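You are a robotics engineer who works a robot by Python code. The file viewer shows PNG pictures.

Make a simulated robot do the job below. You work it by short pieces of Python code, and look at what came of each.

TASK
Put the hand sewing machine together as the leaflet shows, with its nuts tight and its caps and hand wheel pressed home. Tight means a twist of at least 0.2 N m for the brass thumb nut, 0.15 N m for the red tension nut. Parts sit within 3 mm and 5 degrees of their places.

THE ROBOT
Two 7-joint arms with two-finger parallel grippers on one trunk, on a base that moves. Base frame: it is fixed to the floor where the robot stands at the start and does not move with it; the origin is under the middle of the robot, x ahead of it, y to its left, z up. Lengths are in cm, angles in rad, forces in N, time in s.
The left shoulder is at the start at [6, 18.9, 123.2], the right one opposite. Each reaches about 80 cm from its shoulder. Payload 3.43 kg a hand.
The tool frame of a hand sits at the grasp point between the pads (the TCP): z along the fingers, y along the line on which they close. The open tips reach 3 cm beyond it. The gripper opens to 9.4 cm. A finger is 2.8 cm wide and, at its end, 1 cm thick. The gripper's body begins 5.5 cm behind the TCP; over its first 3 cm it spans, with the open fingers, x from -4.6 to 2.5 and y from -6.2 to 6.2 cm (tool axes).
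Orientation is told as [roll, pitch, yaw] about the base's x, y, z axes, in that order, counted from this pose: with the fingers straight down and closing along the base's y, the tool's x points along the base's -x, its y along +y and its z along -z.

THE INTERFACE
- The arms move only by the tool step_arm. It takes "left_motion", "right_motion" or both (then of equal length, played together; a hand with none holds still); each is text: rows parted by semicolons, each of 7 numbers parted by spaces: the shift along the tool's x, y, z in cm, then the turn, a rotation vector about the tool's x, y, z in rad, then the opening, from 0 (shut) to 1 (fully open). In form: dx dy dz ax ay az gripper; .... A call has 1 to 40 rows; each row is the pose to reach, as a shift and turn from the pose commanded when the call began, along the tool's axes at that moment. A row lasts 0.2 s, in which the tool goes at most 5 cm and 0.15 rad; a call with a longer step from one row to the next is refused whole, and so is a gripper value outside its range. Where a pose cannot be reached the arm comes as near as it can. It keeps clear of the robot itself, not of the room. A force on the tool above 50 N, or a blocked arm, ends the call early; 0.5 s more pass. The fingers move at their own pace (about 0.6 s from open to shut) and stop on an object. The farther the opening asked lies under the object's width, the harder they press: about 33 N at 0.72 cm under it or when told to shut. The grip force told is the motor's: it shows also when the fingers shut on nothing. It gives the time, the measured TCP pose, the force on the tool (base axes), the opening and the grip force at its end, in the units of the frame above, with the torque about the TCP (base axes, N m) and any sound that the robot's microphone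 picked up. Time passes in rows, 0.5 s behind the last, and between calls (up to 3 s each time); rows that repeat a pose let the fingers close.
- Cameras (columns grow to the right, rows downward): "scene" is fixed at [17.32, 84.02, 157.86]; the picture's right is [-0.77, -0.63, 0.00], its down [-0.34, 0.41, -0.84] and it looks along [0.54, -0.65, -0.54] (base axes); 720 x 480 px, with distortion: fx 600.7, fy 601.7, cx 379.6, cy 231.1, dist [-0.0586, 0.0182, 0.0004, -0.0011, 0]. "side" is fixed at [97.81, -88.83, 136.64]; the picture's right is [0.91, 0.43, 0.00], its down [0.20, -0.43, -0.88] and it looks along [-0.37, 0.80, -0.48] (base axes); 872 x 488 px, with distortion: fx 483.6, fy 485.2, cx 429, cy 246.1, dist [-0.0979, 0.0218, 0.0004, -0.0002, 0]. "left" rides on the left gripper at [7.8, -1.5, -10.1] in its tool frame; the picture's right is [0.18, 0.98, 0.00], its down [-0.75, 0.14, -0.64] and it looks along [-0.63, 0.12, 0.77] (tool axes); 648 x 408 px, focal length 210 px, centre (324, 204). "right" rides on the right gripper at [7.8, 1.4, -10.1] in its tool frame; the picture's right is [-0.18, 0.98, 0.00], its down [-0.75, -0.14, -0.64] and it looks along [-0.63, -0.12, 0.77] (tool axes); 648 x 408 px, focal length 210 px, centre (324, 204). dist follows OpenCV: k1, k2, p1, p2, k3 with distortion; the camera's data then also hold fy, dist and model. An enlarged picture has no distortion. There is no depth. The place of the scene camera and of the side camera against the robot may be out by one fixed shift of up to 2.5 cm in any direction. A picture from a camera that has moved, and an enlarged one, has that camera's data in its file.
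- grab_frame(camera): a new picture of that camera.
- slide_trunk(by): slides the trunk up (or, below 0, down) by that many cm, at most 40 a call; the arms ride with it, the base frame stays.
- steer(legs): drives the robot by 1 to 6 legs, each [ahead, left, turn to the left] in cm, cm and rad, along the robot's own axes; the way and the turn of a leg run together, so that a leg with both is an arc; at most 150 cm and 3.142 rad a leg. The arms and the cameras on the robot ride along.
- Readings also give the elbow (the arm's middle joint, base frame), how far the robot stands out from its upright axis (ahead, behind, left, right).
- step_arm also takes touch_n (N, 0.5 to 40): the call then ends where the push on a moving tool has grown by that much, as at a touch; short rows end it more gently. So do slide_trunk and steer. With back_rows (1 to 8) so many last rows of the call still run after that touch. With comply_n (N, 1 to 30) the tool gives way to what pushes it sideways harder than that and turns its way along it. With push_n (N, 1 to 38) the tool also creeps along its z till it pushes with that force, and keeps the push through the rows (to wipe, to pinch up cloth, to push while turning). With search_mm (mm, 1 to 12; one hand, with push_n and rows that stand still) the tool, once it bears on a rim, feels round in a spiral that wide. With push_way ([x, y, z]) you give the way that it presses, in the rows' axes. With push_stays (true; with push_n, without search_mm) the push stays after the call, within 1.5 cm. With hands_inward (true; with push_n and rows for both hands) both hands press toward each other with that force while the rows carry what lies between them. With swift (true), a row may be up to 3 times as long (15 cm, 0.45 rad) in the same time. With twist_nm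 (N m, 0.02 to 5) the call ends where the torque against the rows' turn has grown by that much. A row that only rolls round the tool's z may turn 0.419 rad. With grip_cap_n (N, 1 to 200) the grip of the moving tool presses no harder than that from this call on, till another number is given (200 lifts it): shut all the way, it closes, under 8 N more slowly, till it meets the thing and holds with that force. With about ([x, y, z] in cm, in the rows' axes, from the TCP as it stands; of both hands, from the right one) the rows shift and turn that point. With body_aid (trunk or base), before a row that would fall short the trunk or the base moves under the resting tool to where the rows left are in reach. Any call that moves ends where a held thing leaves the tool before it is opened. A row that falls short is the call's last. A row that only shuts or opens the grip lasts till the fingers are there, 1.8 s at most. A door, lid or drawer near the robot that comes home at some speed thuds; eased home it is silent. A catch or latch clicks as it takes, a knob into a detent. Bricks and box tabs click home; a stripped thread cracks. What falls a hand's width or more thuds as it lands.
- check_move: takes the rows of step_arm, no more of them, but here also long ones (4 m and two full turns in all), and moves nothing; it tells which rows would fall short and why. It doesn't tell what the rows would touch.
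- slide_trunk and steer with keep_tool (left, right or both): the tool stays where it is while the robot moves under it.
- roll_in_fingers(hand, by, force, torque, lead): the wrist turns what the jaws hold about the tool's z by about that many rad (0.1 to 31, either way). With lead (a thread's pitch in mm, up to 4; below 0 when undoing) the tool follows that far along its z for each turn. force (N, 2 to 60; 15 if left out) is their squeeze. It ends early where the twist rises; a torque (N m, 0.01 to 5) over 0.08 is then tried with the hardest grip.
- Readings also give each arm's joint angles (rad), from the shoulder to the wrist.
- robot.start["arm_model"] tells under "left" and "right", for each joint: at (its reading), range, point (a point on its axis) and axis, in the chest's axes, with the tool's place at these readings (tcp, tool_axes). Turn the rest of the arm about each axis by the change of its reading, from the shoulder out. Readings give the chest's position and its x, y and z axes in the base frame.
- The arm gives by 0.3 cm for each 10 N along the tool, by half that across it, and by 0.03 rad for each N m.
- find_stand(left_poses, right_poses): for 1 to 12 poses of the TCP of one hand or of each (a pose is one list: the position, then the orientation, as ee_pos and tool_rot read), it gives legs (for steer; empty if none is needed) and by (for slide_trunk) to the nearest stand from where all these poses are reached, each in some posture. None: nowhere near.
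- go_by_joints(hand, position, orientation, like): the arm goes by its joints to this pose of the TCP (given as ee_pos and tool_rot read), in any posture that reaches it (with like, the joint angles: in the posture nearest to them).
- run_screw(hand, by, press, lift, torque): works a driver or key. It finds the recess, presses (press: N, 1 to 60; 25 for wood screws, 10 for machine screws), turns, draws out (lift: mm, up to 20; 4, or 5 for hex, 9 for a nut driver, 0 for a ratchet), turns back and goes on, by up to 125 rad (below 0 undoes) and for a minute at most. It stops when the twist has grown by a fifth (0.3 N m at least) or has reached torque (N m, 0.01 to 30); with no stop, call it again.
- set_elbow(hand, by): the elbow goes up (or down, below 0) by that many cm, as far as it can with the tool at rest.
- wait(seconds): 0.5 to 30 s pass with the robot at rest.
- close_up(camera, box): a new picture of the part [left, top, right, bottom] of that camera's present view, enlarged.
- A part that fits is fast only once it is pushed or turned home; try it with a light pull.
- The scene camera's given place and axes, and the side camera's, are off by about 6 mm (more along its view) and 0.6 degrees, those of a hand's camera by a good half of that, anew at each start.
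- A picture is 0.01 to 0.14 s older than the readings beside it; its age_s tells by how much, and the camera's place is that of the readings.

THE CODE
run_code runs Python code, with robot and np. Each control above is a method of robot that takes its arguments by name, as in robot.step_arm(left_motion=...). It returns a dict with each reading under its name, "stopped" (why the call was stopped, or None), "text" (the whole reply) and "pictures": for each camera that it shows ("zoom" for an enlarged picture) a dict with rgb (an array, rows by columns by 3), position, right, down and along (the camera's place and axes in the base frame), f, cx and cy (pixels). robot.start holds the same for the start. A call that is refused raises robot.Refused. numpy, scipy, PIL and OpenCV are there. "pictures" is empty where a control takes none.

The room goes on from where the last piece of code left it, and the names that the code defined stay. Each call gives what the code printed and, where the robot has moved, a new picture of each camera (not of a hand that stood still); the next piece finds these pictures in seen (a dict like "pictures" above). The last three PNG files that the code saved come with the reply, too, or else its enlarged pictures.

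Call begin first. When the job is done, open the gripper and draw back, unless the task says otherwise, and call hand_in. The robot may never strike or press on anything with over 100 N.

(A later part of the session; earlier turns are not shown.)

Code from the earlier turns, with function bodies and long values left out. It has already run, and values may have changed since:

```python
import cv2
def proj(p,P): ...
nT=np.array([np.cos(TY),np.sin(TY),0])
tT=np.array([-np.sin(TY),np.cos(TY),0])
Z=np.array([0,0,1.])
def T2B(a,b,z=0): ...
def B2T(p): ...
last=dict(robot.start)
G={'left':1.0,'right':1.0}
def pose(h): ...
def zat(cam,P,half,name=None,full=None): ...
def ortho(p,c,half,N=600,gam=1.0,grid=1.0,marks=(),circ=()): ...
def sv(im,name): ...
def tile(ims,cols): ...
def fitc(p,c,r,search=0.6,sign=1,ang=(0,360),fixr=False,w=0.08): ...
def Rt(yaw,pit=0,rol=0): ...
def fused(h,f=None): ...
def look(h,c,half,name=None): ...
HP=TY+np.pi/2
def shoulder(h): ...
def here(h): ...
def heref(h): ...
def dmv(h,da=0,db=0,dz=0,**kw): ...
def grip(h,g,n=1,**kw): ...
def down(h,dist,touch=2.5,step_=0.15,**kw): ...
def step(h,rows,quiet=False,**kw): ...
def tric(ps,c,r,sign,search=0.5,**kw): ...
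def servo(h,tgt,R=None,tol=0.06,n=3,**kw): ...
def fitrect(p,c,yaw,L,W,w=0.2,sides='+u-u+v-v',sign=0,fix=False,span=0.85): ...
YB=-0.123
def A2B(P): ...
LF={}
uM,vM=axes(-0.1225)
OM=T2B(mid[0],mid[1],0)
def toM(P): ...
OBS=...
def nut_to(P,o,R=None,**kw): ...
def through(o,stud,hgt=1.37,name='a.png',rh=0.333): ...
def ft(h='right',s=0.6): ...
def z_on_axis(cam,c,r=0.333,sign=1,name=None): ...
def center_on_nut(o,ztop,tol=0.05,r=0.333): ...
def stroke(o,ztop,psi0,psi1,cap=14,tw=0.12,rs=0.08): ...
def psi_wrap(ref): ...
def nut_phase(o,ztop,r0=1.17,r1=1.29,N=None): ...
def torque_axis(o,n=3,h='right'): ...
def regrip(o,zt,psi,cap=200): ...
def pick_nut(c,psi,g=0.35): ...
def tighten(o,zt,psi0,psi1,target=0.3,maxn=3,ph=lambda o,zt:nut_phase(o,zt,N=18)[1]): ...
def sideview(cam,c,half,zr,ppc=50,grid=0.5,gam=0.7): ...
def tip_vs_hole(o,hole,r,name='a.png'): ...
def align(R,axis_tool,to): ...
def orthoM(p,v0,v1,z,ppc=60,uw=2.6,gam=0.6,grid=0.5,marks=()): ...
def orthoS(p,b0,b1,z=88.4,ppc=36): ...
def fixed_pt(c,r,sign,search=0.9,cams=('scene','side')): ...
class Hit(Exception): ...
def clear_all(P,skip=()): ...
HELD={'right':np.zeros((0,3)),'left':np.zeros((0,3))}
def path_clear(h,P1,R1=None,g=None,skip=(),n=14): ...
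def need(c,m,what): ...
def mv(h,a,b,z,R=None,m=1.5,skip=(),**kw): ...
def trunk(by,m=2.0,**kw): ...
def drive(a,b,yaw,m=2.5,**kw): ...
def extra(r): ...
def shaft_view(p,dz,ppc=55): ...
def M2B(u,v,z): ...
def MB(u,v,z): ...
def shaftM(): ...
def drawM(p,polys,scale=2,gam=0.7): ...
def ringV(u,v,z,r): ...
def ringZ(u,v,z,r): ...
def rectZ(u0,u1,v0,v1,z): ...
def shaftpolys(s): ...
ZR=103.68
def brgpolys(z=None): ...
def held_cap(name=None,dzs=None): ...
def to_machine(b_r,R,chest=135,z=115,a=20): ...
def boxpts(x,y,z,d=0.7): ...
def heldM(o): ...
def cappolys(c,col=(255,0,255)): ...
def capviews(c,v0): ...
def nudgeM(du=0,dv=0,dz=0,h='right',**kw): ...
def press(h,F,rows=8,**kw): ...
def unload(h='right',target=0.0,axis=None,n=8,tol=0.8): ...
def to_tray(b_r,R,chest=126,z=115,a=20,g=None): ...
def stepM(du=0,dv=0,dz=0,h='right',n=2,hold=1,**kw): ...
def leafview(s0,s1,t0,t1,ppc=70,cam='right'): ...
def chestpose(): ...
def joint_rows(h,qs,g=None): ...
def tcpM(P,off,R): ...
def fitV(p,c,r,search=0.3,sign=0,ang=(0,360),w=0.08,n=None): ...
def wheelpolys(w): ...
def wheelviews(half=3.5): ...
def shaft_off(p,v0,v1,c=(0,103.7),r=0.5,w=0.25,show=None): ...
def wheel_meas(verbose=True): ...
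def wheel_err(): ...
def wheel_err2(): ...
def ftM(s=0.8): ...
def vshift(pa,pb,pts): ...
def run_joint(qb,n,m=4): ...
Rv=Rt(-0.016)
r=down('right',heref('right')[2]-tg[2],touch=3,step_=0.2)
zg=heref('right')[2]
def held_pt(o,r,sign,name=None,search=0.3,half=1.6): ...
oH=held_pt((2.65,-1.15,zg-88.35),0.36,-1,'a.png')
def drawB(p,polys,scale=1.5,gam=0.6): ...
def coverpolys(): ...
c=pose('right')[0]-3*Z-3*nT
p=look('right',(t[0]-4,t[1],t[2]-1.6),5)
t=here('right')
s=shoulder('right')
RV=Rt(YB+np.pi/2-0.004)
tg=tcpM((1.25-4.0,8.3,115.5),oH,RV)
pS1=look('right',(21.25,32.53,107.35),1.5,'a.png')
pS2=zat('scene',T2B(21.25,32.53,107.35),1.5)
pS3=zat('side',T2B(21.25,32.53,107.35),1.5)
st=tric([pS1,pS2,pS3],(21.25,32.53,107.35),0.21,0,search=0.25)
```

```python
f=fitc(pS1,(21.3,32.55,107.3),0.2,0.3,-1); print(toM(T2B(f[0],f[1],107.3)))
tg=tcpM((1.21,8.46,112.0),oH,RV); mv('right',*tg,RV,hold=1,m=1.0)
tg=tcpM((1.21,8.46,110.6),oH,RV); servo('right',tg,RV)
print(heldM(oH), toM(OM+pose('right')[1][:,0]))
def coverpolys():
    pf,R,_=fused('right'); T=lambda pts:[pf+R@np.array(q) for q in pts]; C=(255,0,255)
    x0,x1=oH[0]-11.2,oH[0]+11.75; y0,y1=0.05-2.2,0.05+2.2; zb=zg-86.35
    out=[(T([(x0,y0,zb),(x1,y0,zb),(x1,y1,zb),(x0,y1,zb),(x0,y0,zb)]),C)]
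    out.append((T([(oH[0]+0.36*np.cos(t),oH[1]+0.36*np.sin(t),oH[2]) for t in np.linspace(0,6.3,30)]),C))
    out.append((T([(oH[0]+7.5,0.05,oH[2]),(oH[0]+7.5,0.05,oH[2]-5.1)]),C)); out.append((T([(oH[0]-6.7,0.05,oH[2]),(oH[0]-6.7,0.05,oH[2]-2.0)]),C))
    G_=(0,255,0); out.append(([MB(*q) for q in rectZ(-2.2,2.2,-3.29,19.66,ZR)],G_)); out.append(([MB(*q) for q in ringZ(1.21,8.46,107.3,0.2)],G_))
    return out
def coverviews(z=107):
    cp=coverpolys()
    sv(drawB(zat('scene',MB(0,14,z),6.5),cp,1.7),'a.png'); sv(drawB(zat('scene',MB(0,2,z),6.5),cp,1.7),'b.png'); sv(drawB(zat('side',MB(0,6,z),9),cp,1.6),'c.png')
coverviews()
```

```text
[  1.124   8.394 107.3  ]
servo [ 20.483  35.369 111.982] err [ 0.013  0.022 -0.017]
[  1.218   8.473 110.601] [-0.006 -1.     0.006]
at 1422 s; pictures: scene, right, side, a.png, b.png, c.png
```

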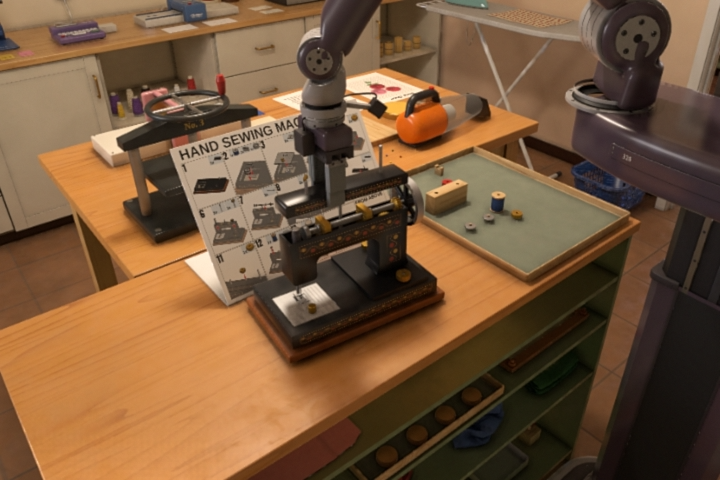

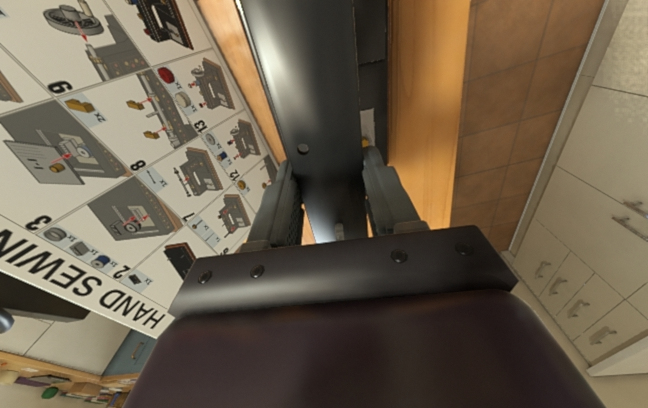

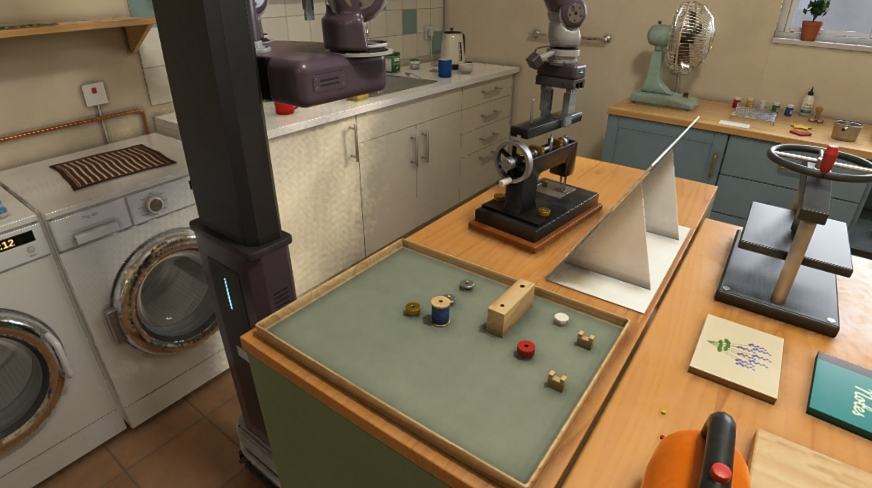

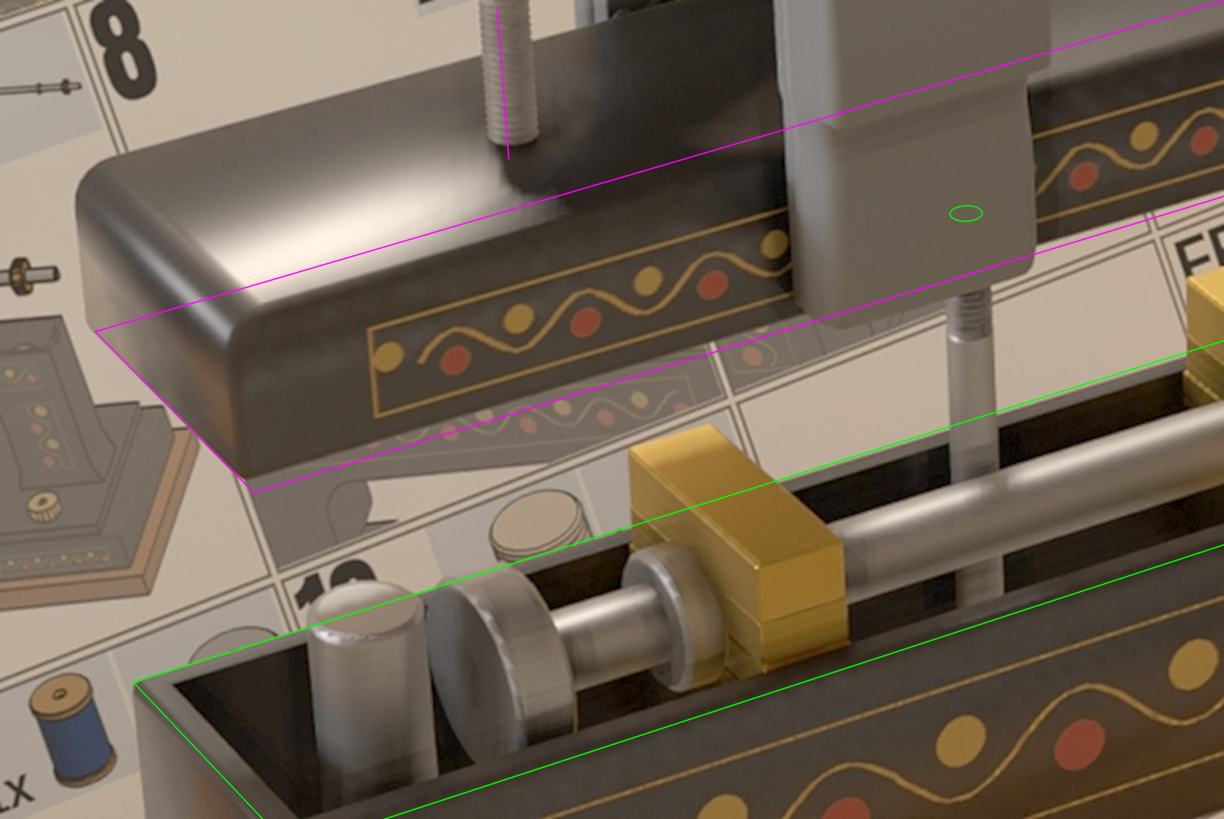

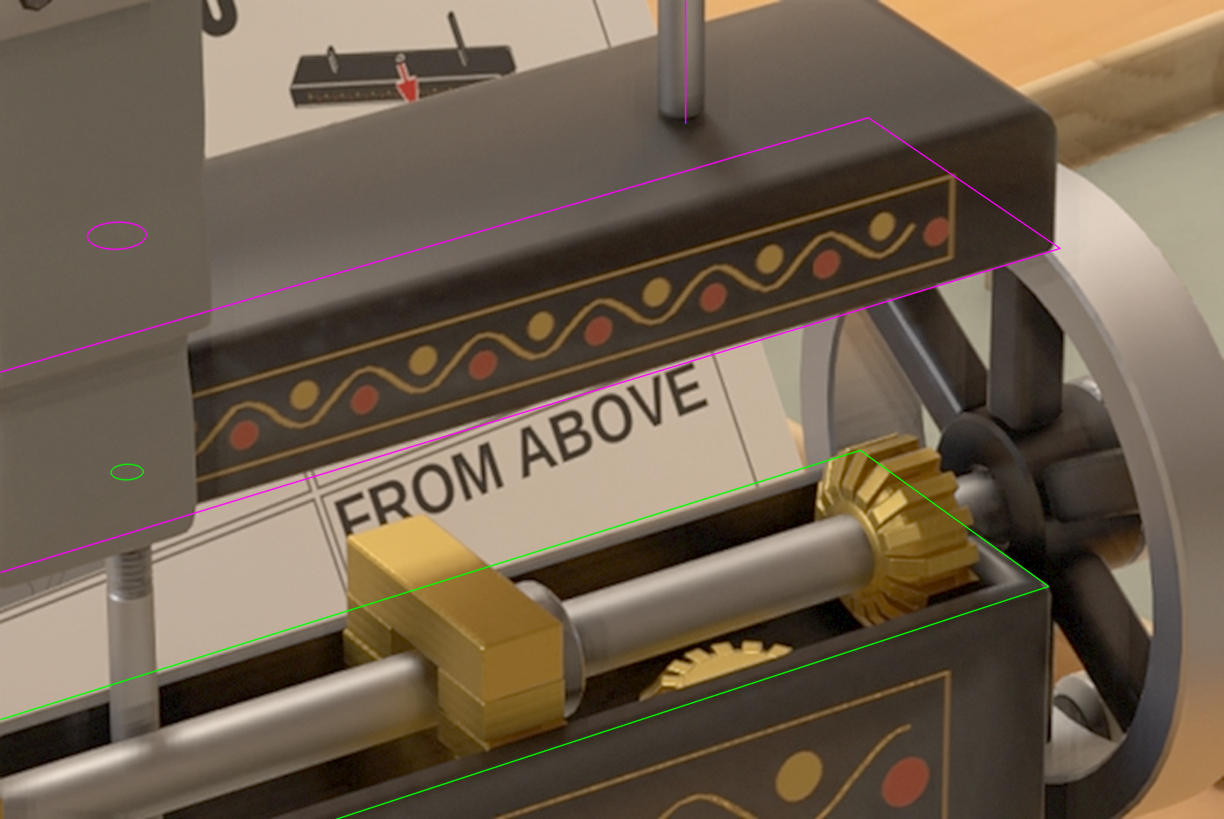

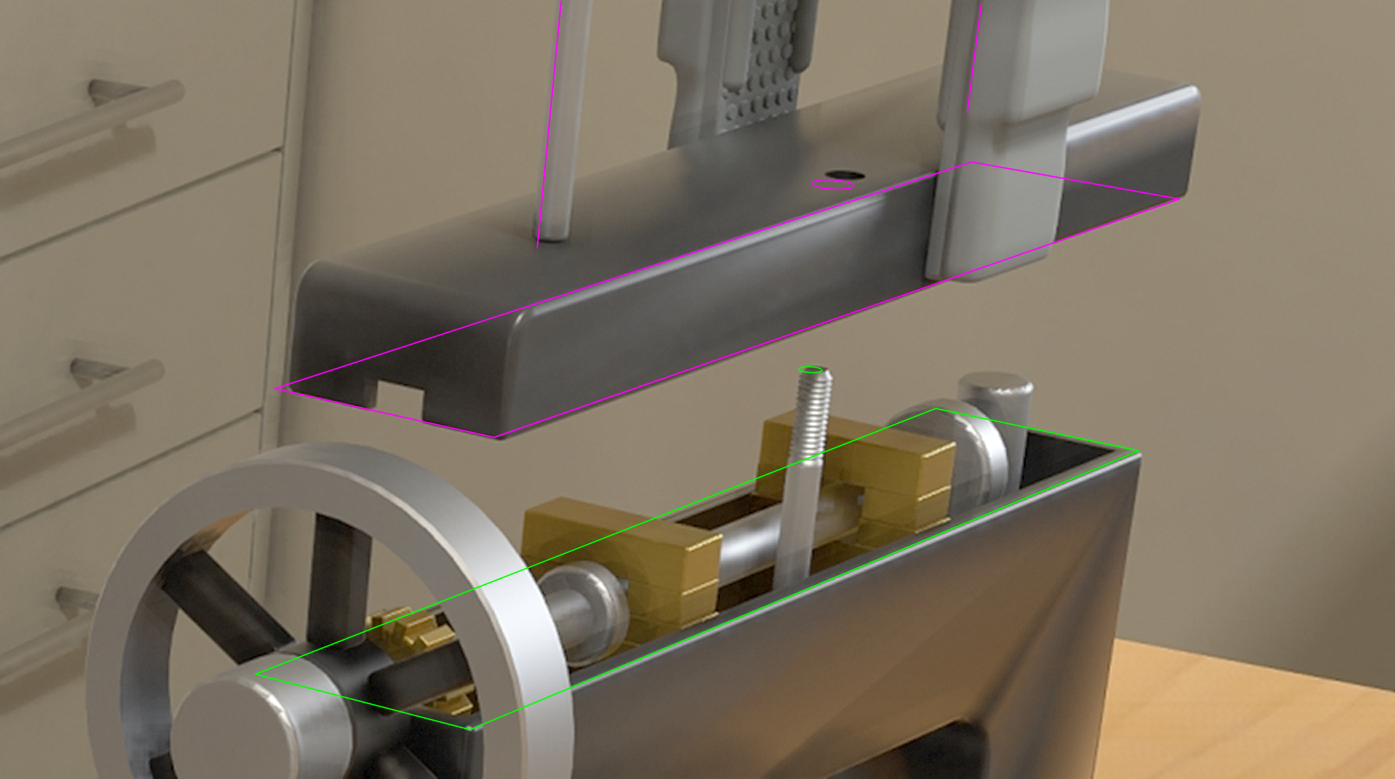

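```python
oH=np.array([2.70,-1.13,1.28])
def stepMr(du=0,dv=0,dz=0,dyaw=0,about=None,n=2,hold=2,h='right',**kw):
    R=pose(h)[1]; d=R.T@(du*uM+dv*vM+dz*Z); rv=R.T@(Z*dyaw)
    if about is not None: kw['about']=[float(x) for x in about]
    return step(h,[list(d*min(k,n)/n)+list(rv*min(k,n)/n)+[G[h]] for k in range(1,n+1+hold)],quiet=True,**kw)
stepMr(-0.06,-0.03,0,0.006,about=oH)
print(heldM(oH), toM(OM+pose('right')[1][:,0]))
r=down('right',heldM(oH)[2]-108.15,touch=2.5,step_=0.12)
c=heldM(oH); print(c,ftM())
p=look('right',M2B(*c),1.2); sv(drawM(p,[(ringZ(c[0],c[1],c[2],0.36),(255,0,255)),(ringZ(c[0],c[1],107.3,0.2),(0,255,0))],1.5),'a.png')
cp=coverpolys(); sv(drawB(zat('scene',MB(0,8,106),12),cp,1.9),'b.png'); sv(drawB(zat('side',MB(0,6,106),9),cp,1.6),'c.png')
```

```text
[  1.072   8.588 110.65 ] [ 0.003 -1.     0.004]
at [ 20.366  35.437 109.419] F [0.3, -0.4, -2.9] free
[  1.085   8.486 108.15 ] (array([ 0.041,  0.003, -1.92 ]), array([ 0.073,  0.035, -0.01 ]))
at 1428 s; pictures: scene, right, side, a.png, b.png, c.png
```

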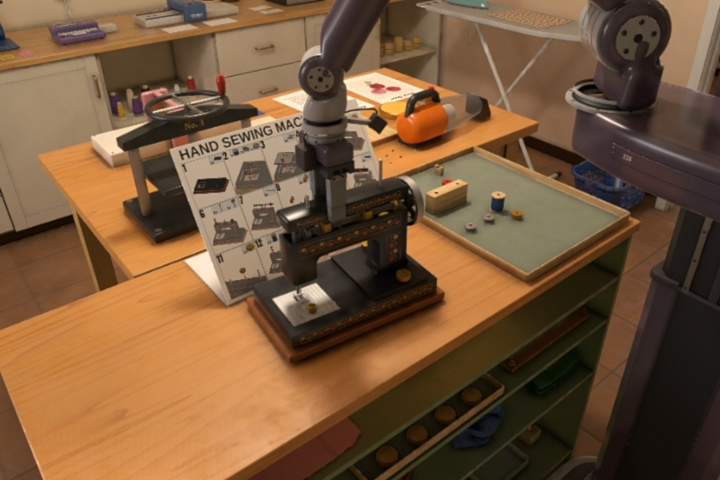

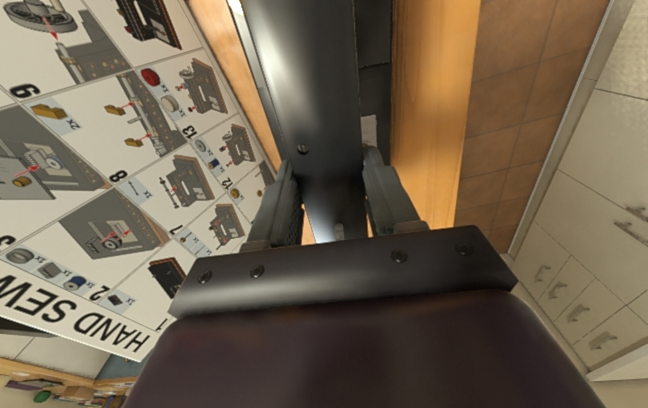

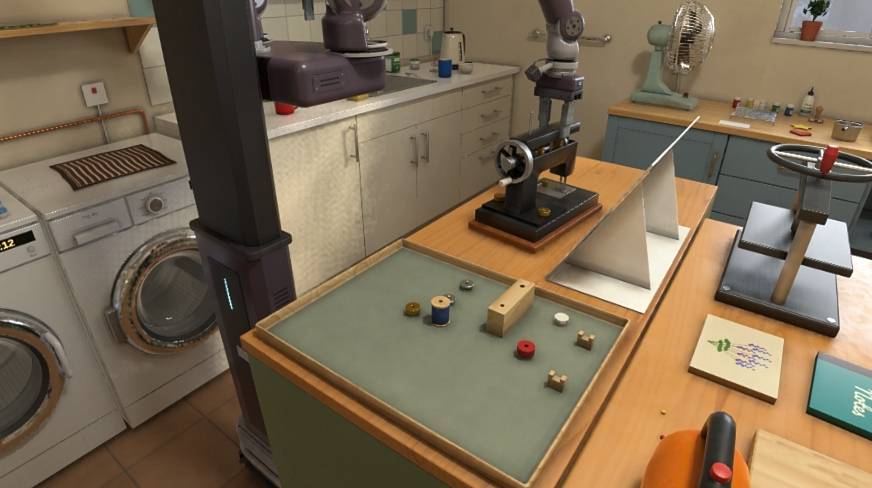

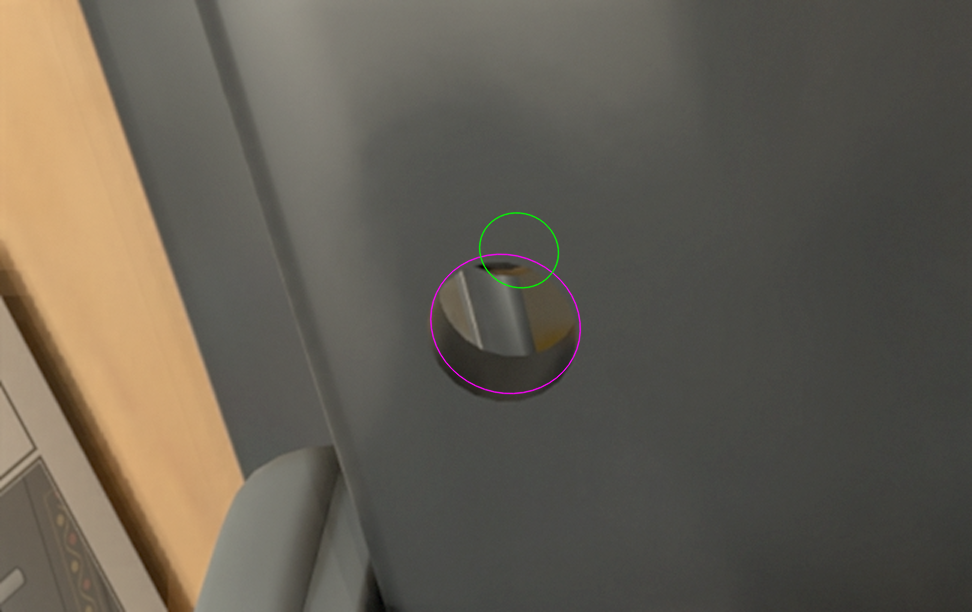

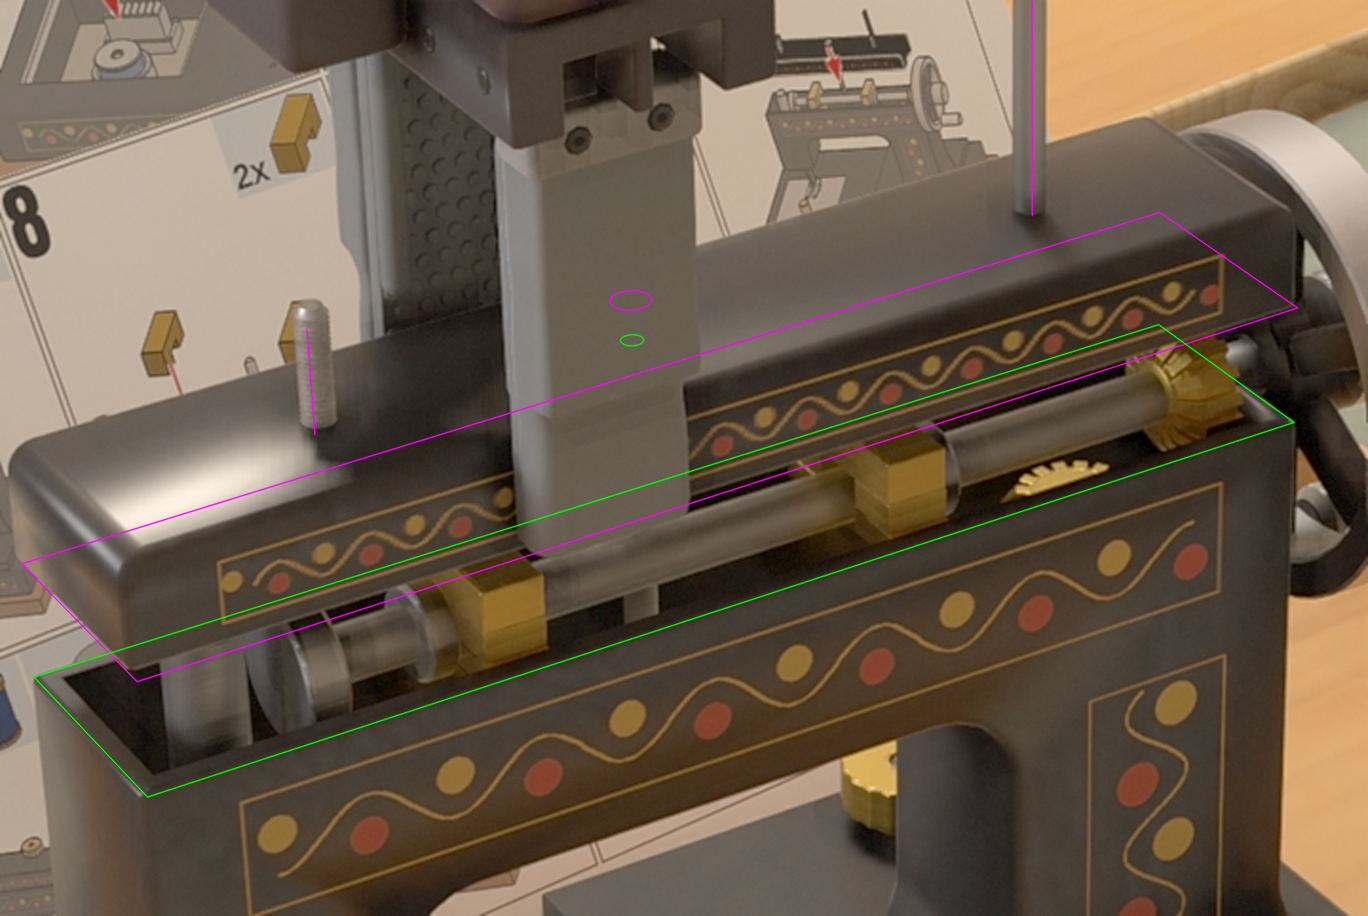

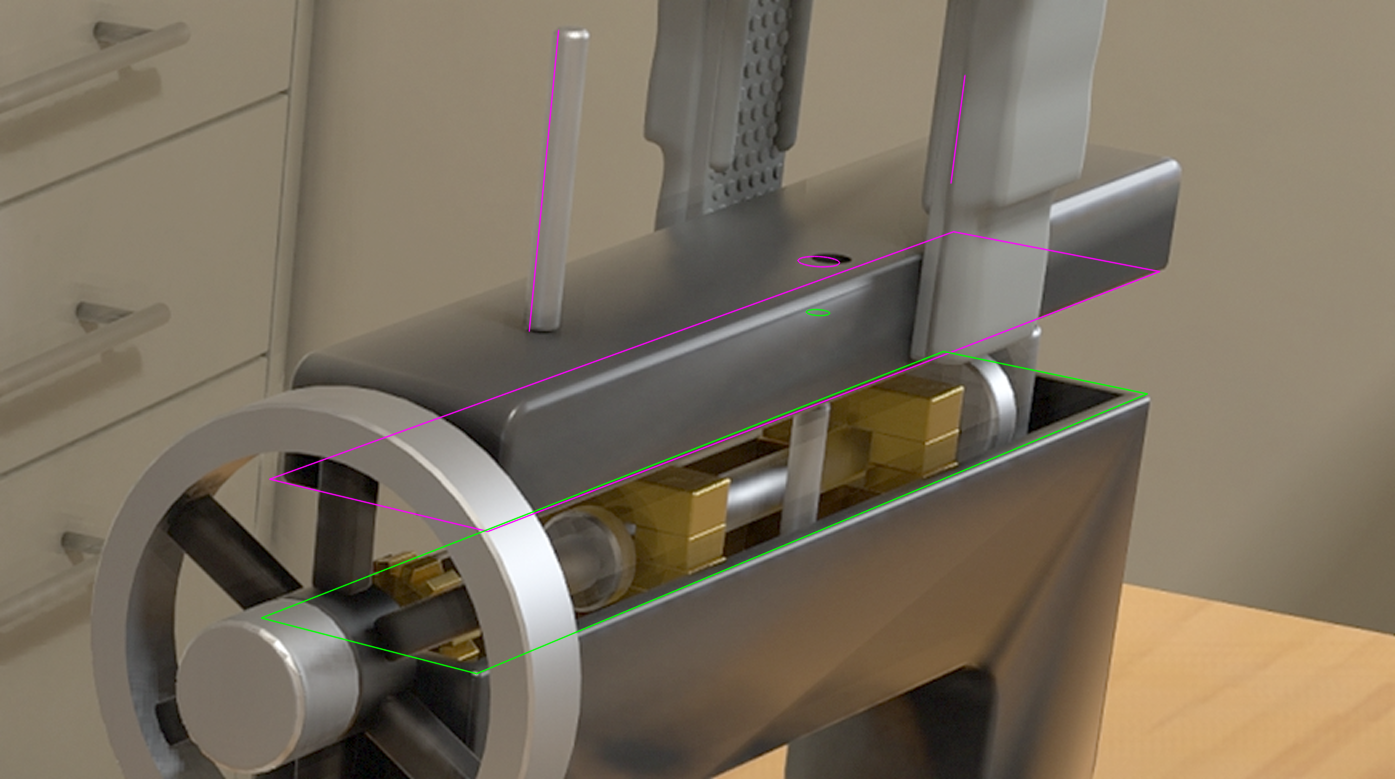

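```python
stepMr(0.05,-0.16,-0.15,touch_n=2.5)
def holeview(name='a.png'):
    c=heldM(oH); print(c,ftM())
    p=look('right',M2B(*c),1.2); f=fitc(p,M2B(*c),0.36,0.2,0); cm=toM(T2B(f[0],f[1],c[2]))
    im=drawM(p,[(ringZ(cm[0],cm[1],c[2],0.36),(255,0,255)),(ringZ(cm[0],cm[1],107.3,0.2),(0,255,0)),(ringZ(cm[0],cm[1],107.2,0.3),(0,255,255))],3)
    sv(im[300:900,700:1300],name)
holeview()
```

```text
[  1.233   8.261 107.999] (array([ 0.209, -0.247, -2.34 ]), array([ 0.092, -0.022, -0.01 ]))
at 1430 s; pictures: scene, side, a.png
```

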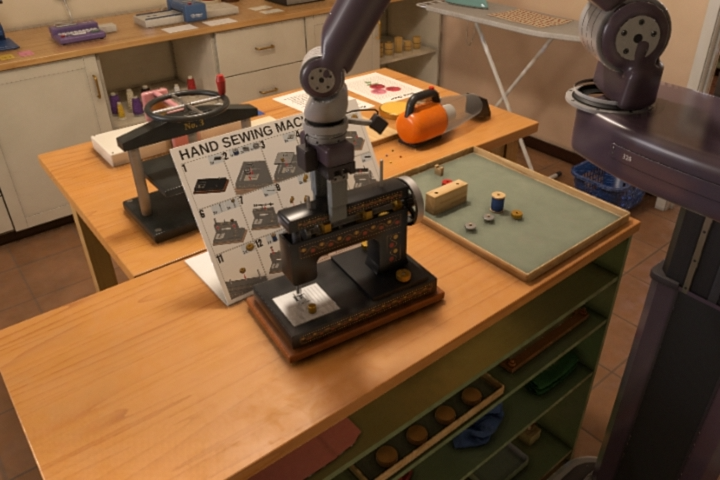

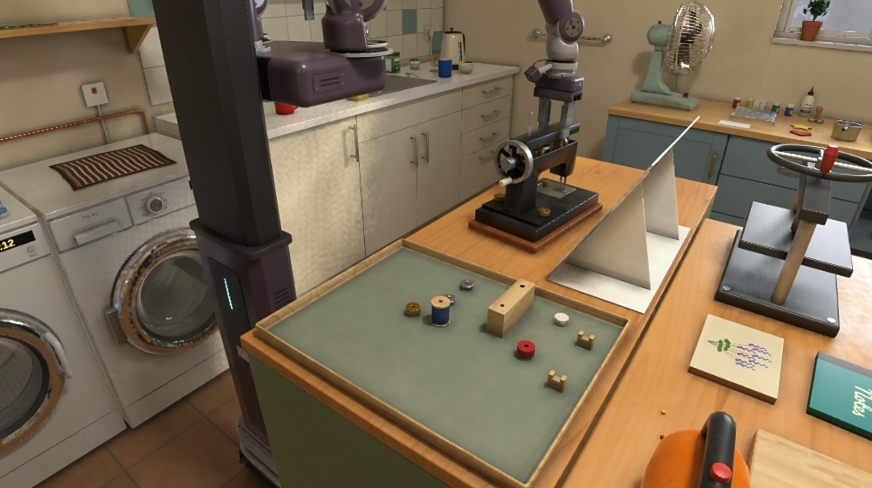

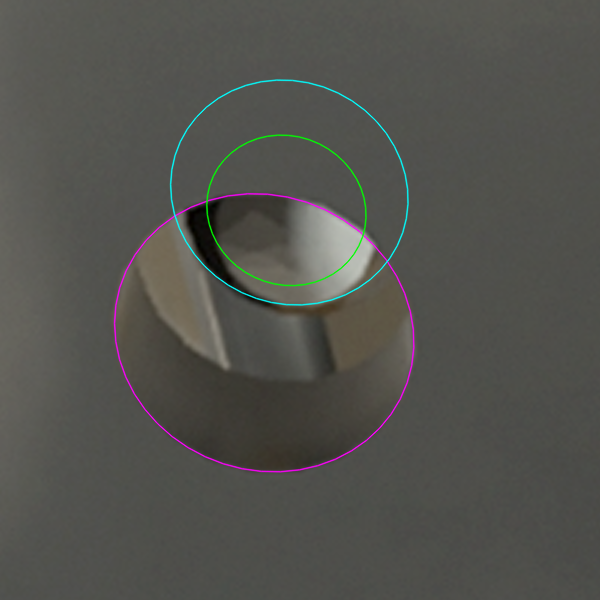

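```python
r=down('right',2.6,touch=3,step_=0.07)
print(heldM(oH),ftM())
cp=coverpolys(); sv(drawB(zat('scene',MB(0,8,105),12),[],1.9),'b.png'); sv(drawB(zat('side',MB(0,6,105),9),[],1.6),'c.png')
c=heldM(oH); p=look('right',M2B(*c),2,'a.png')
```

```text
stop: stopped in row 35 (right hand): the force on the tool changed by as much as was asked; the
at [ 20.465  35.388 107.031] F [0.6, 0.3, -1.3] touched
[  1.192   8.448 105.767] (array([ 0.263,  0.13 , -1.14 ]), array([0.041, 0.003, 0.01 ]))
at 1438 s; pictures: scene, right, side, b.png, c.png, a.png
```

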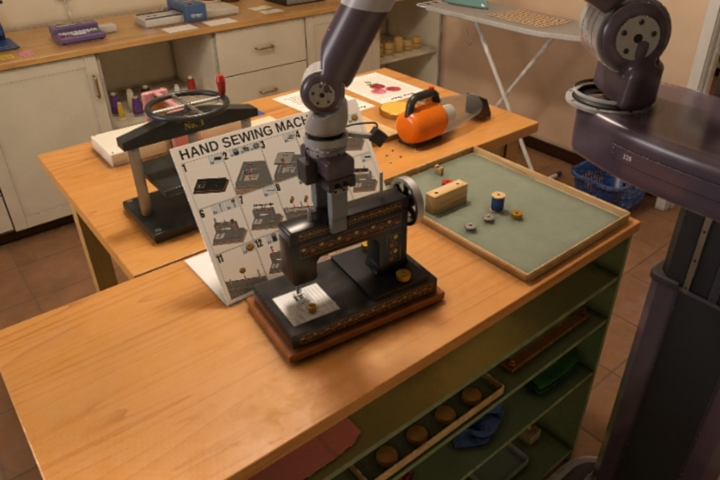

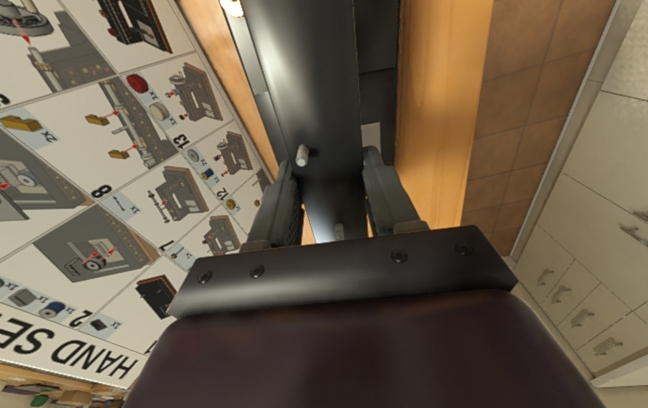

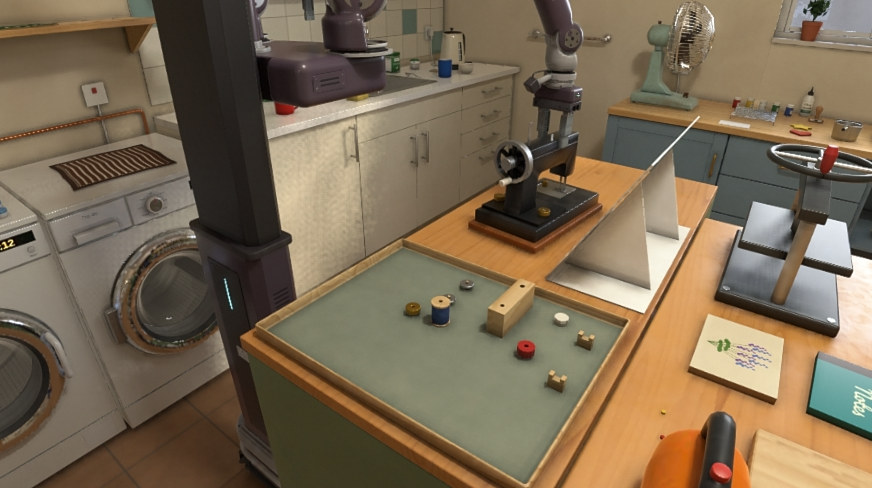

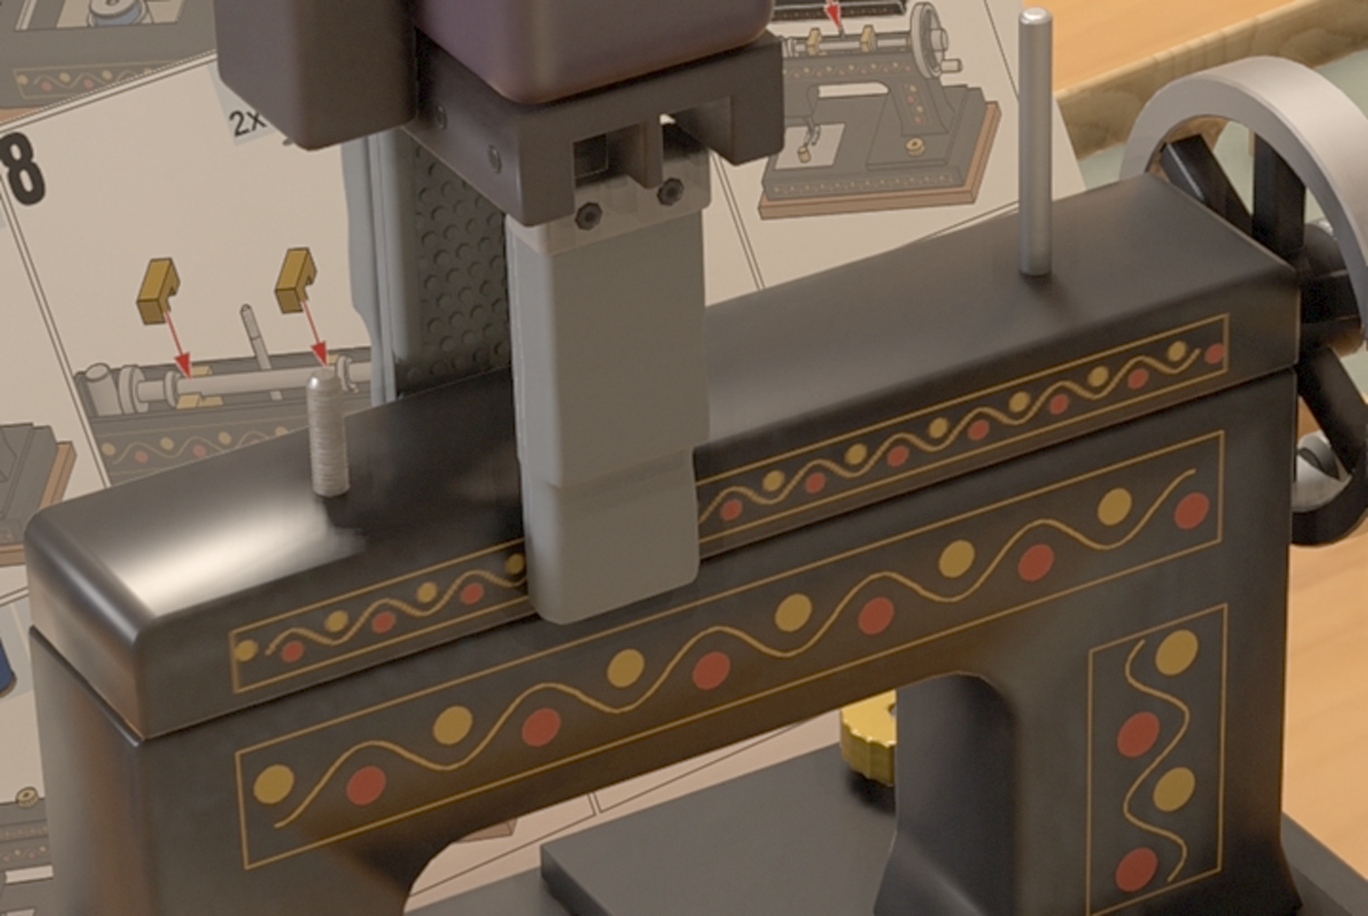

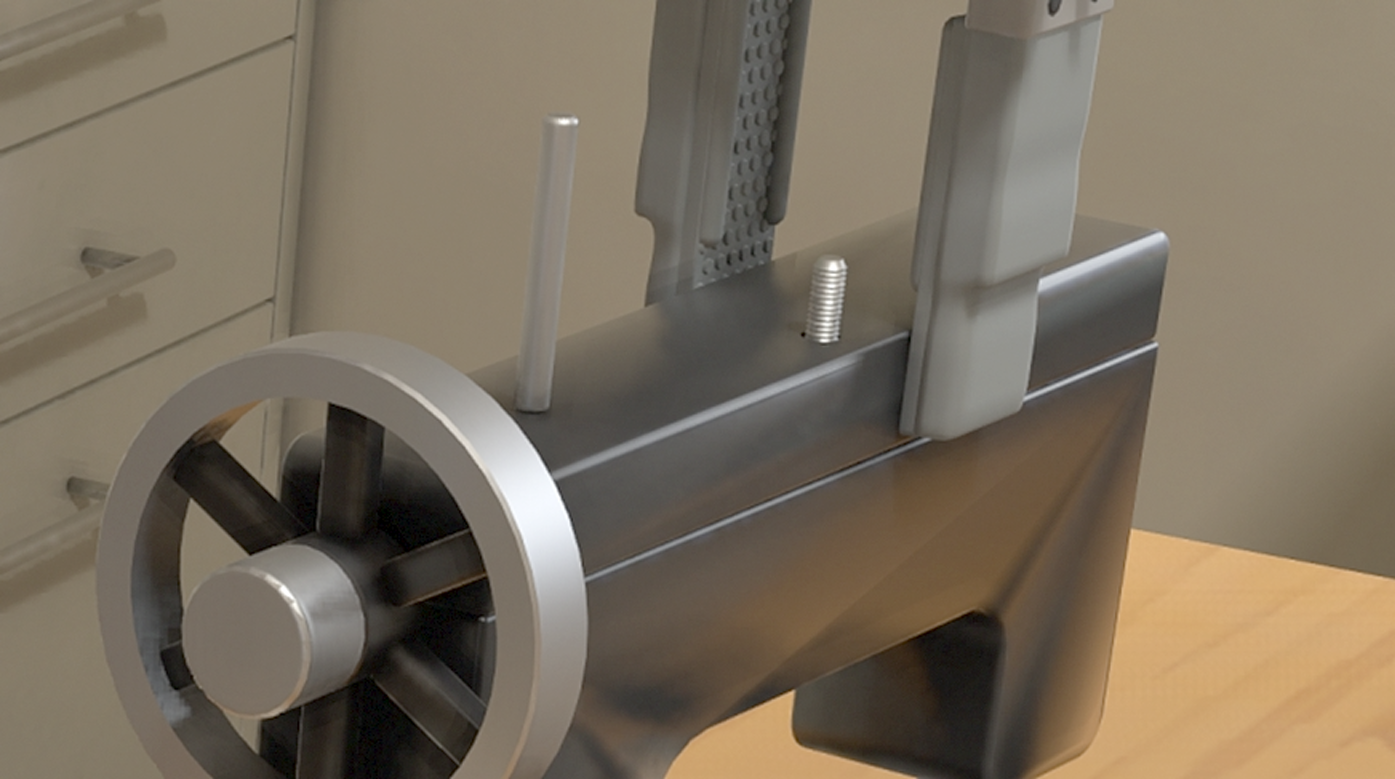

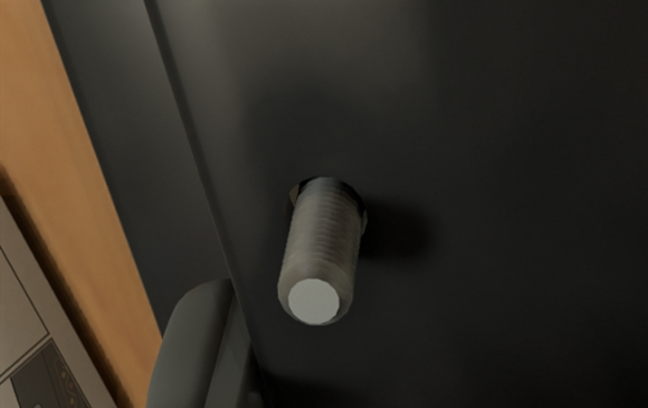

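```python
r=press('right',4,rows=5)
unload(target=-1,n=2,tol=1.5)
grip('right',5.6/9.4,n=2)
HELD['right']=np.zeros((0,3))
dmv('right',dz=9,step_=1.5,touch_n=4)
ZC=105.8
OBS['cover']=((-2.25,-3.35,103),(2.25,19.7,ZC+0.03)); OBS['stud']=((0.9,8.15,104),(1.5,8.75,107.35)); OBS['tstud']=((-0.3,14.85,105),(0.3,15.45,108.1)); OBS['pin']=((-0.3,0.65,105),(0.3,1.25,111.1))
for k in ('shaft','capL','capR','ndl'): OBS.pop(k,None)
def topfit(c,r=0.2,ps=None):
    c=M2B(*c); ps=ps or []
    p=look('right',c,1.5); return p,toM(T2B(*fitc(p,c,r,0.35,-1)[:2],c[2]))
PV={}
for i,(u,v,yaw) in enumerate(((0,13,0),(0,5,0),(-2,10,-1.0),(1,17,0.0))):
    mv('right',*M2B(u,v,117),Rt(YB+np.pi/2+yaw),g=0.9,hold=2)
    for k,c in (('stud',(1.2,8.45,107.3)),('tstud',(0,15.15,108.0)),('pin',(0,0.95,110.95))):
        p=look('right',M2B(*c),1.5); f=fitc(p,M2B(*c),0.2,0.35,-1)
        if f[4]>0.5: PV.setdefault(k,[]).append(p)
        print(i,k,toM(T2B(f[0],f[1],c[2])),f[2:])
TOP={}
for k,c in (('stud',(1.2,8.45,107.3)),('tstud',(0,15.15,108.0)),('pin',(0,0.95,110.95))):
    ps=PV[k]+[zat('scene',MB(*c),1.5)]
    TOP[k]=toM(T2B(*tric(ps,M2B(*c),0.2,-1,search=0.35))); print(k,TOP[k])
```

```text
press 4 at [ 20.431  35.391 107.02 ] F [-0.8, 1.6, 1.2] w 4.4
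  f 1.1 z 106.97
  f 1.4 z 107.07
right pos [77.8, 20.3, 107.12] rpy [0.0, 0.002, 1.253] F [-1.3, 0.7, 0.6] M [-0.02, -0.05, 0.01] w 5.58 gf 0.1 stop: None
0 stud [  1.213   8.393 107.3  ] [0.2  0.   0.99]
0 tstud [ -0.057  14.906 108.   ] [0.212 0.008 0.845]
0 pin [ -0.305   0.56  110.95 ] [0.2 9.  0. ]
1 stud [  1.161   8.443 107.3  ] [0.203 0.004 0.95 ]
1 tstud [ -0.134  15.016 108.   ] [0.203 0.    0.921]
1 pin [ -0.078   0.834 110.95 ] [0.227 0.008 0.865]
2 stud [  1.183   8.407 107.3  ] [0.203 0.    0.978]
2 tstud [ -0.061  14.888 108.   ] [0.203 0.003 0.975]
2 pin [ -0.043   0.83  110.95 ] [0.22  0.    0.954]
3 stud [  1.269   8.356 107.3  ] [0.199 0.    0.989]
3 tstud [ -0.01   14.818 108.   ] [0.2   0.    0.902]
3 pin [ -0.305   0.56  110.95 ] [0.2 9.  0. ]
[ 21.282  32.525 107.308] res [0.017 0.06  0.03  0.076 0.053] r [np.float64(0.2), np.float64(0.203), np.float64(0.203), np.float64(0.199), np.float64(0.197)] score [np.float64(0.99), np.float64(0.95), np.float64(0.98), np.float64(0.99), np.float64(0.71)]
stud [  1.213   8.409 107.308]
[ 20.808  39.088 108.101] res [0.011 0.09  0.046 0.106 0.063] r [np.float64(0.21), np.float64(0.202), np.float64(0.202), np.float64(0.231), np.float64(0.204)] score [np.float64(0.85), np.float64(0.92), np.float64(0.97), np.float64(0.91), np.float64(0.86)]
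tstud [ -0.059  14.865 108.101]
[ 19.095  25.184 111.017] res [0.043 0.018 0.058] r [np.float64(0.228), np.float64(0.221), np.float64(0.203)] score [np.float64(0.84), np.float64(0.95), np.float64(0.69)]
pin [ -0.061   0.857 111.017]
at 1454 s; pictures: scene, right, side, 2706_zoom.png, 2708_zoom.png, 2710_zoom.png
```

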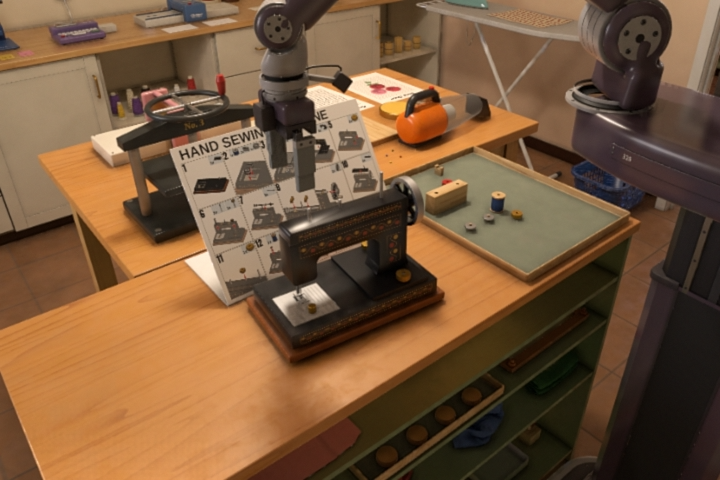

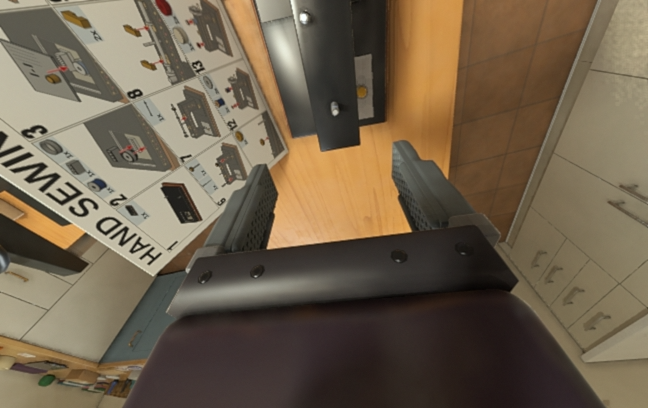

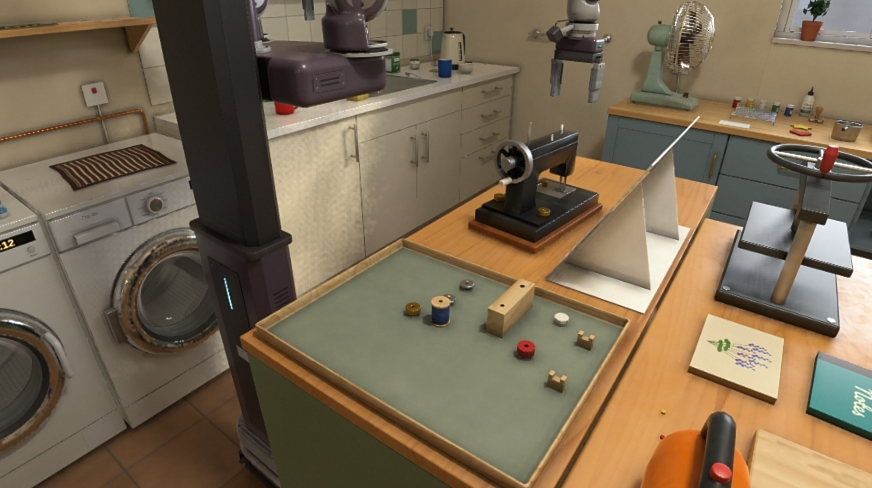

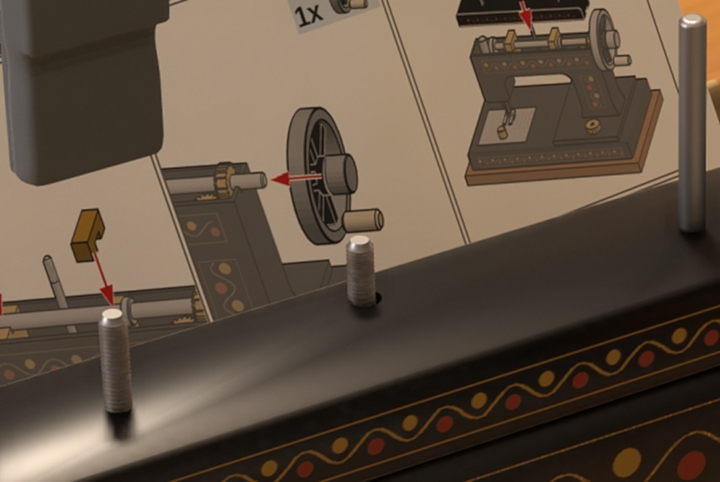

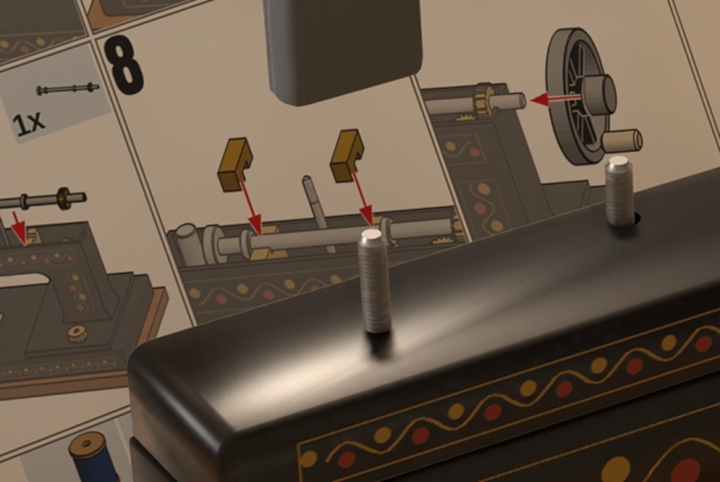

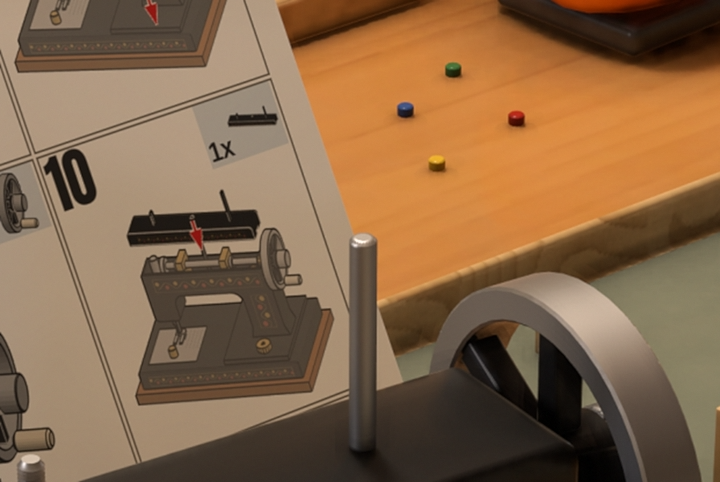

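```python
OBS['stud']=((0.9,8.1,104),(1.5,8.7,107.35)); OBS['tstud']=((-0.36,14.55,105),(0.24,15.2,108.15)); OBS['pin']=((-0.36,0.55,105),(0.24,1.2,111.1))
o=T2B(*LF['BR2'])
mv('right',25,34,117,Rt(0.0),hold=2)
sv(np.hstack([leafview(24.5,41,1,10,60),]),'a.png'); sv(leafview(15,27,1,10,80),'b.png')
```

```text
at 1457 s; pictures: scene, right, side, a.png, b.png
```

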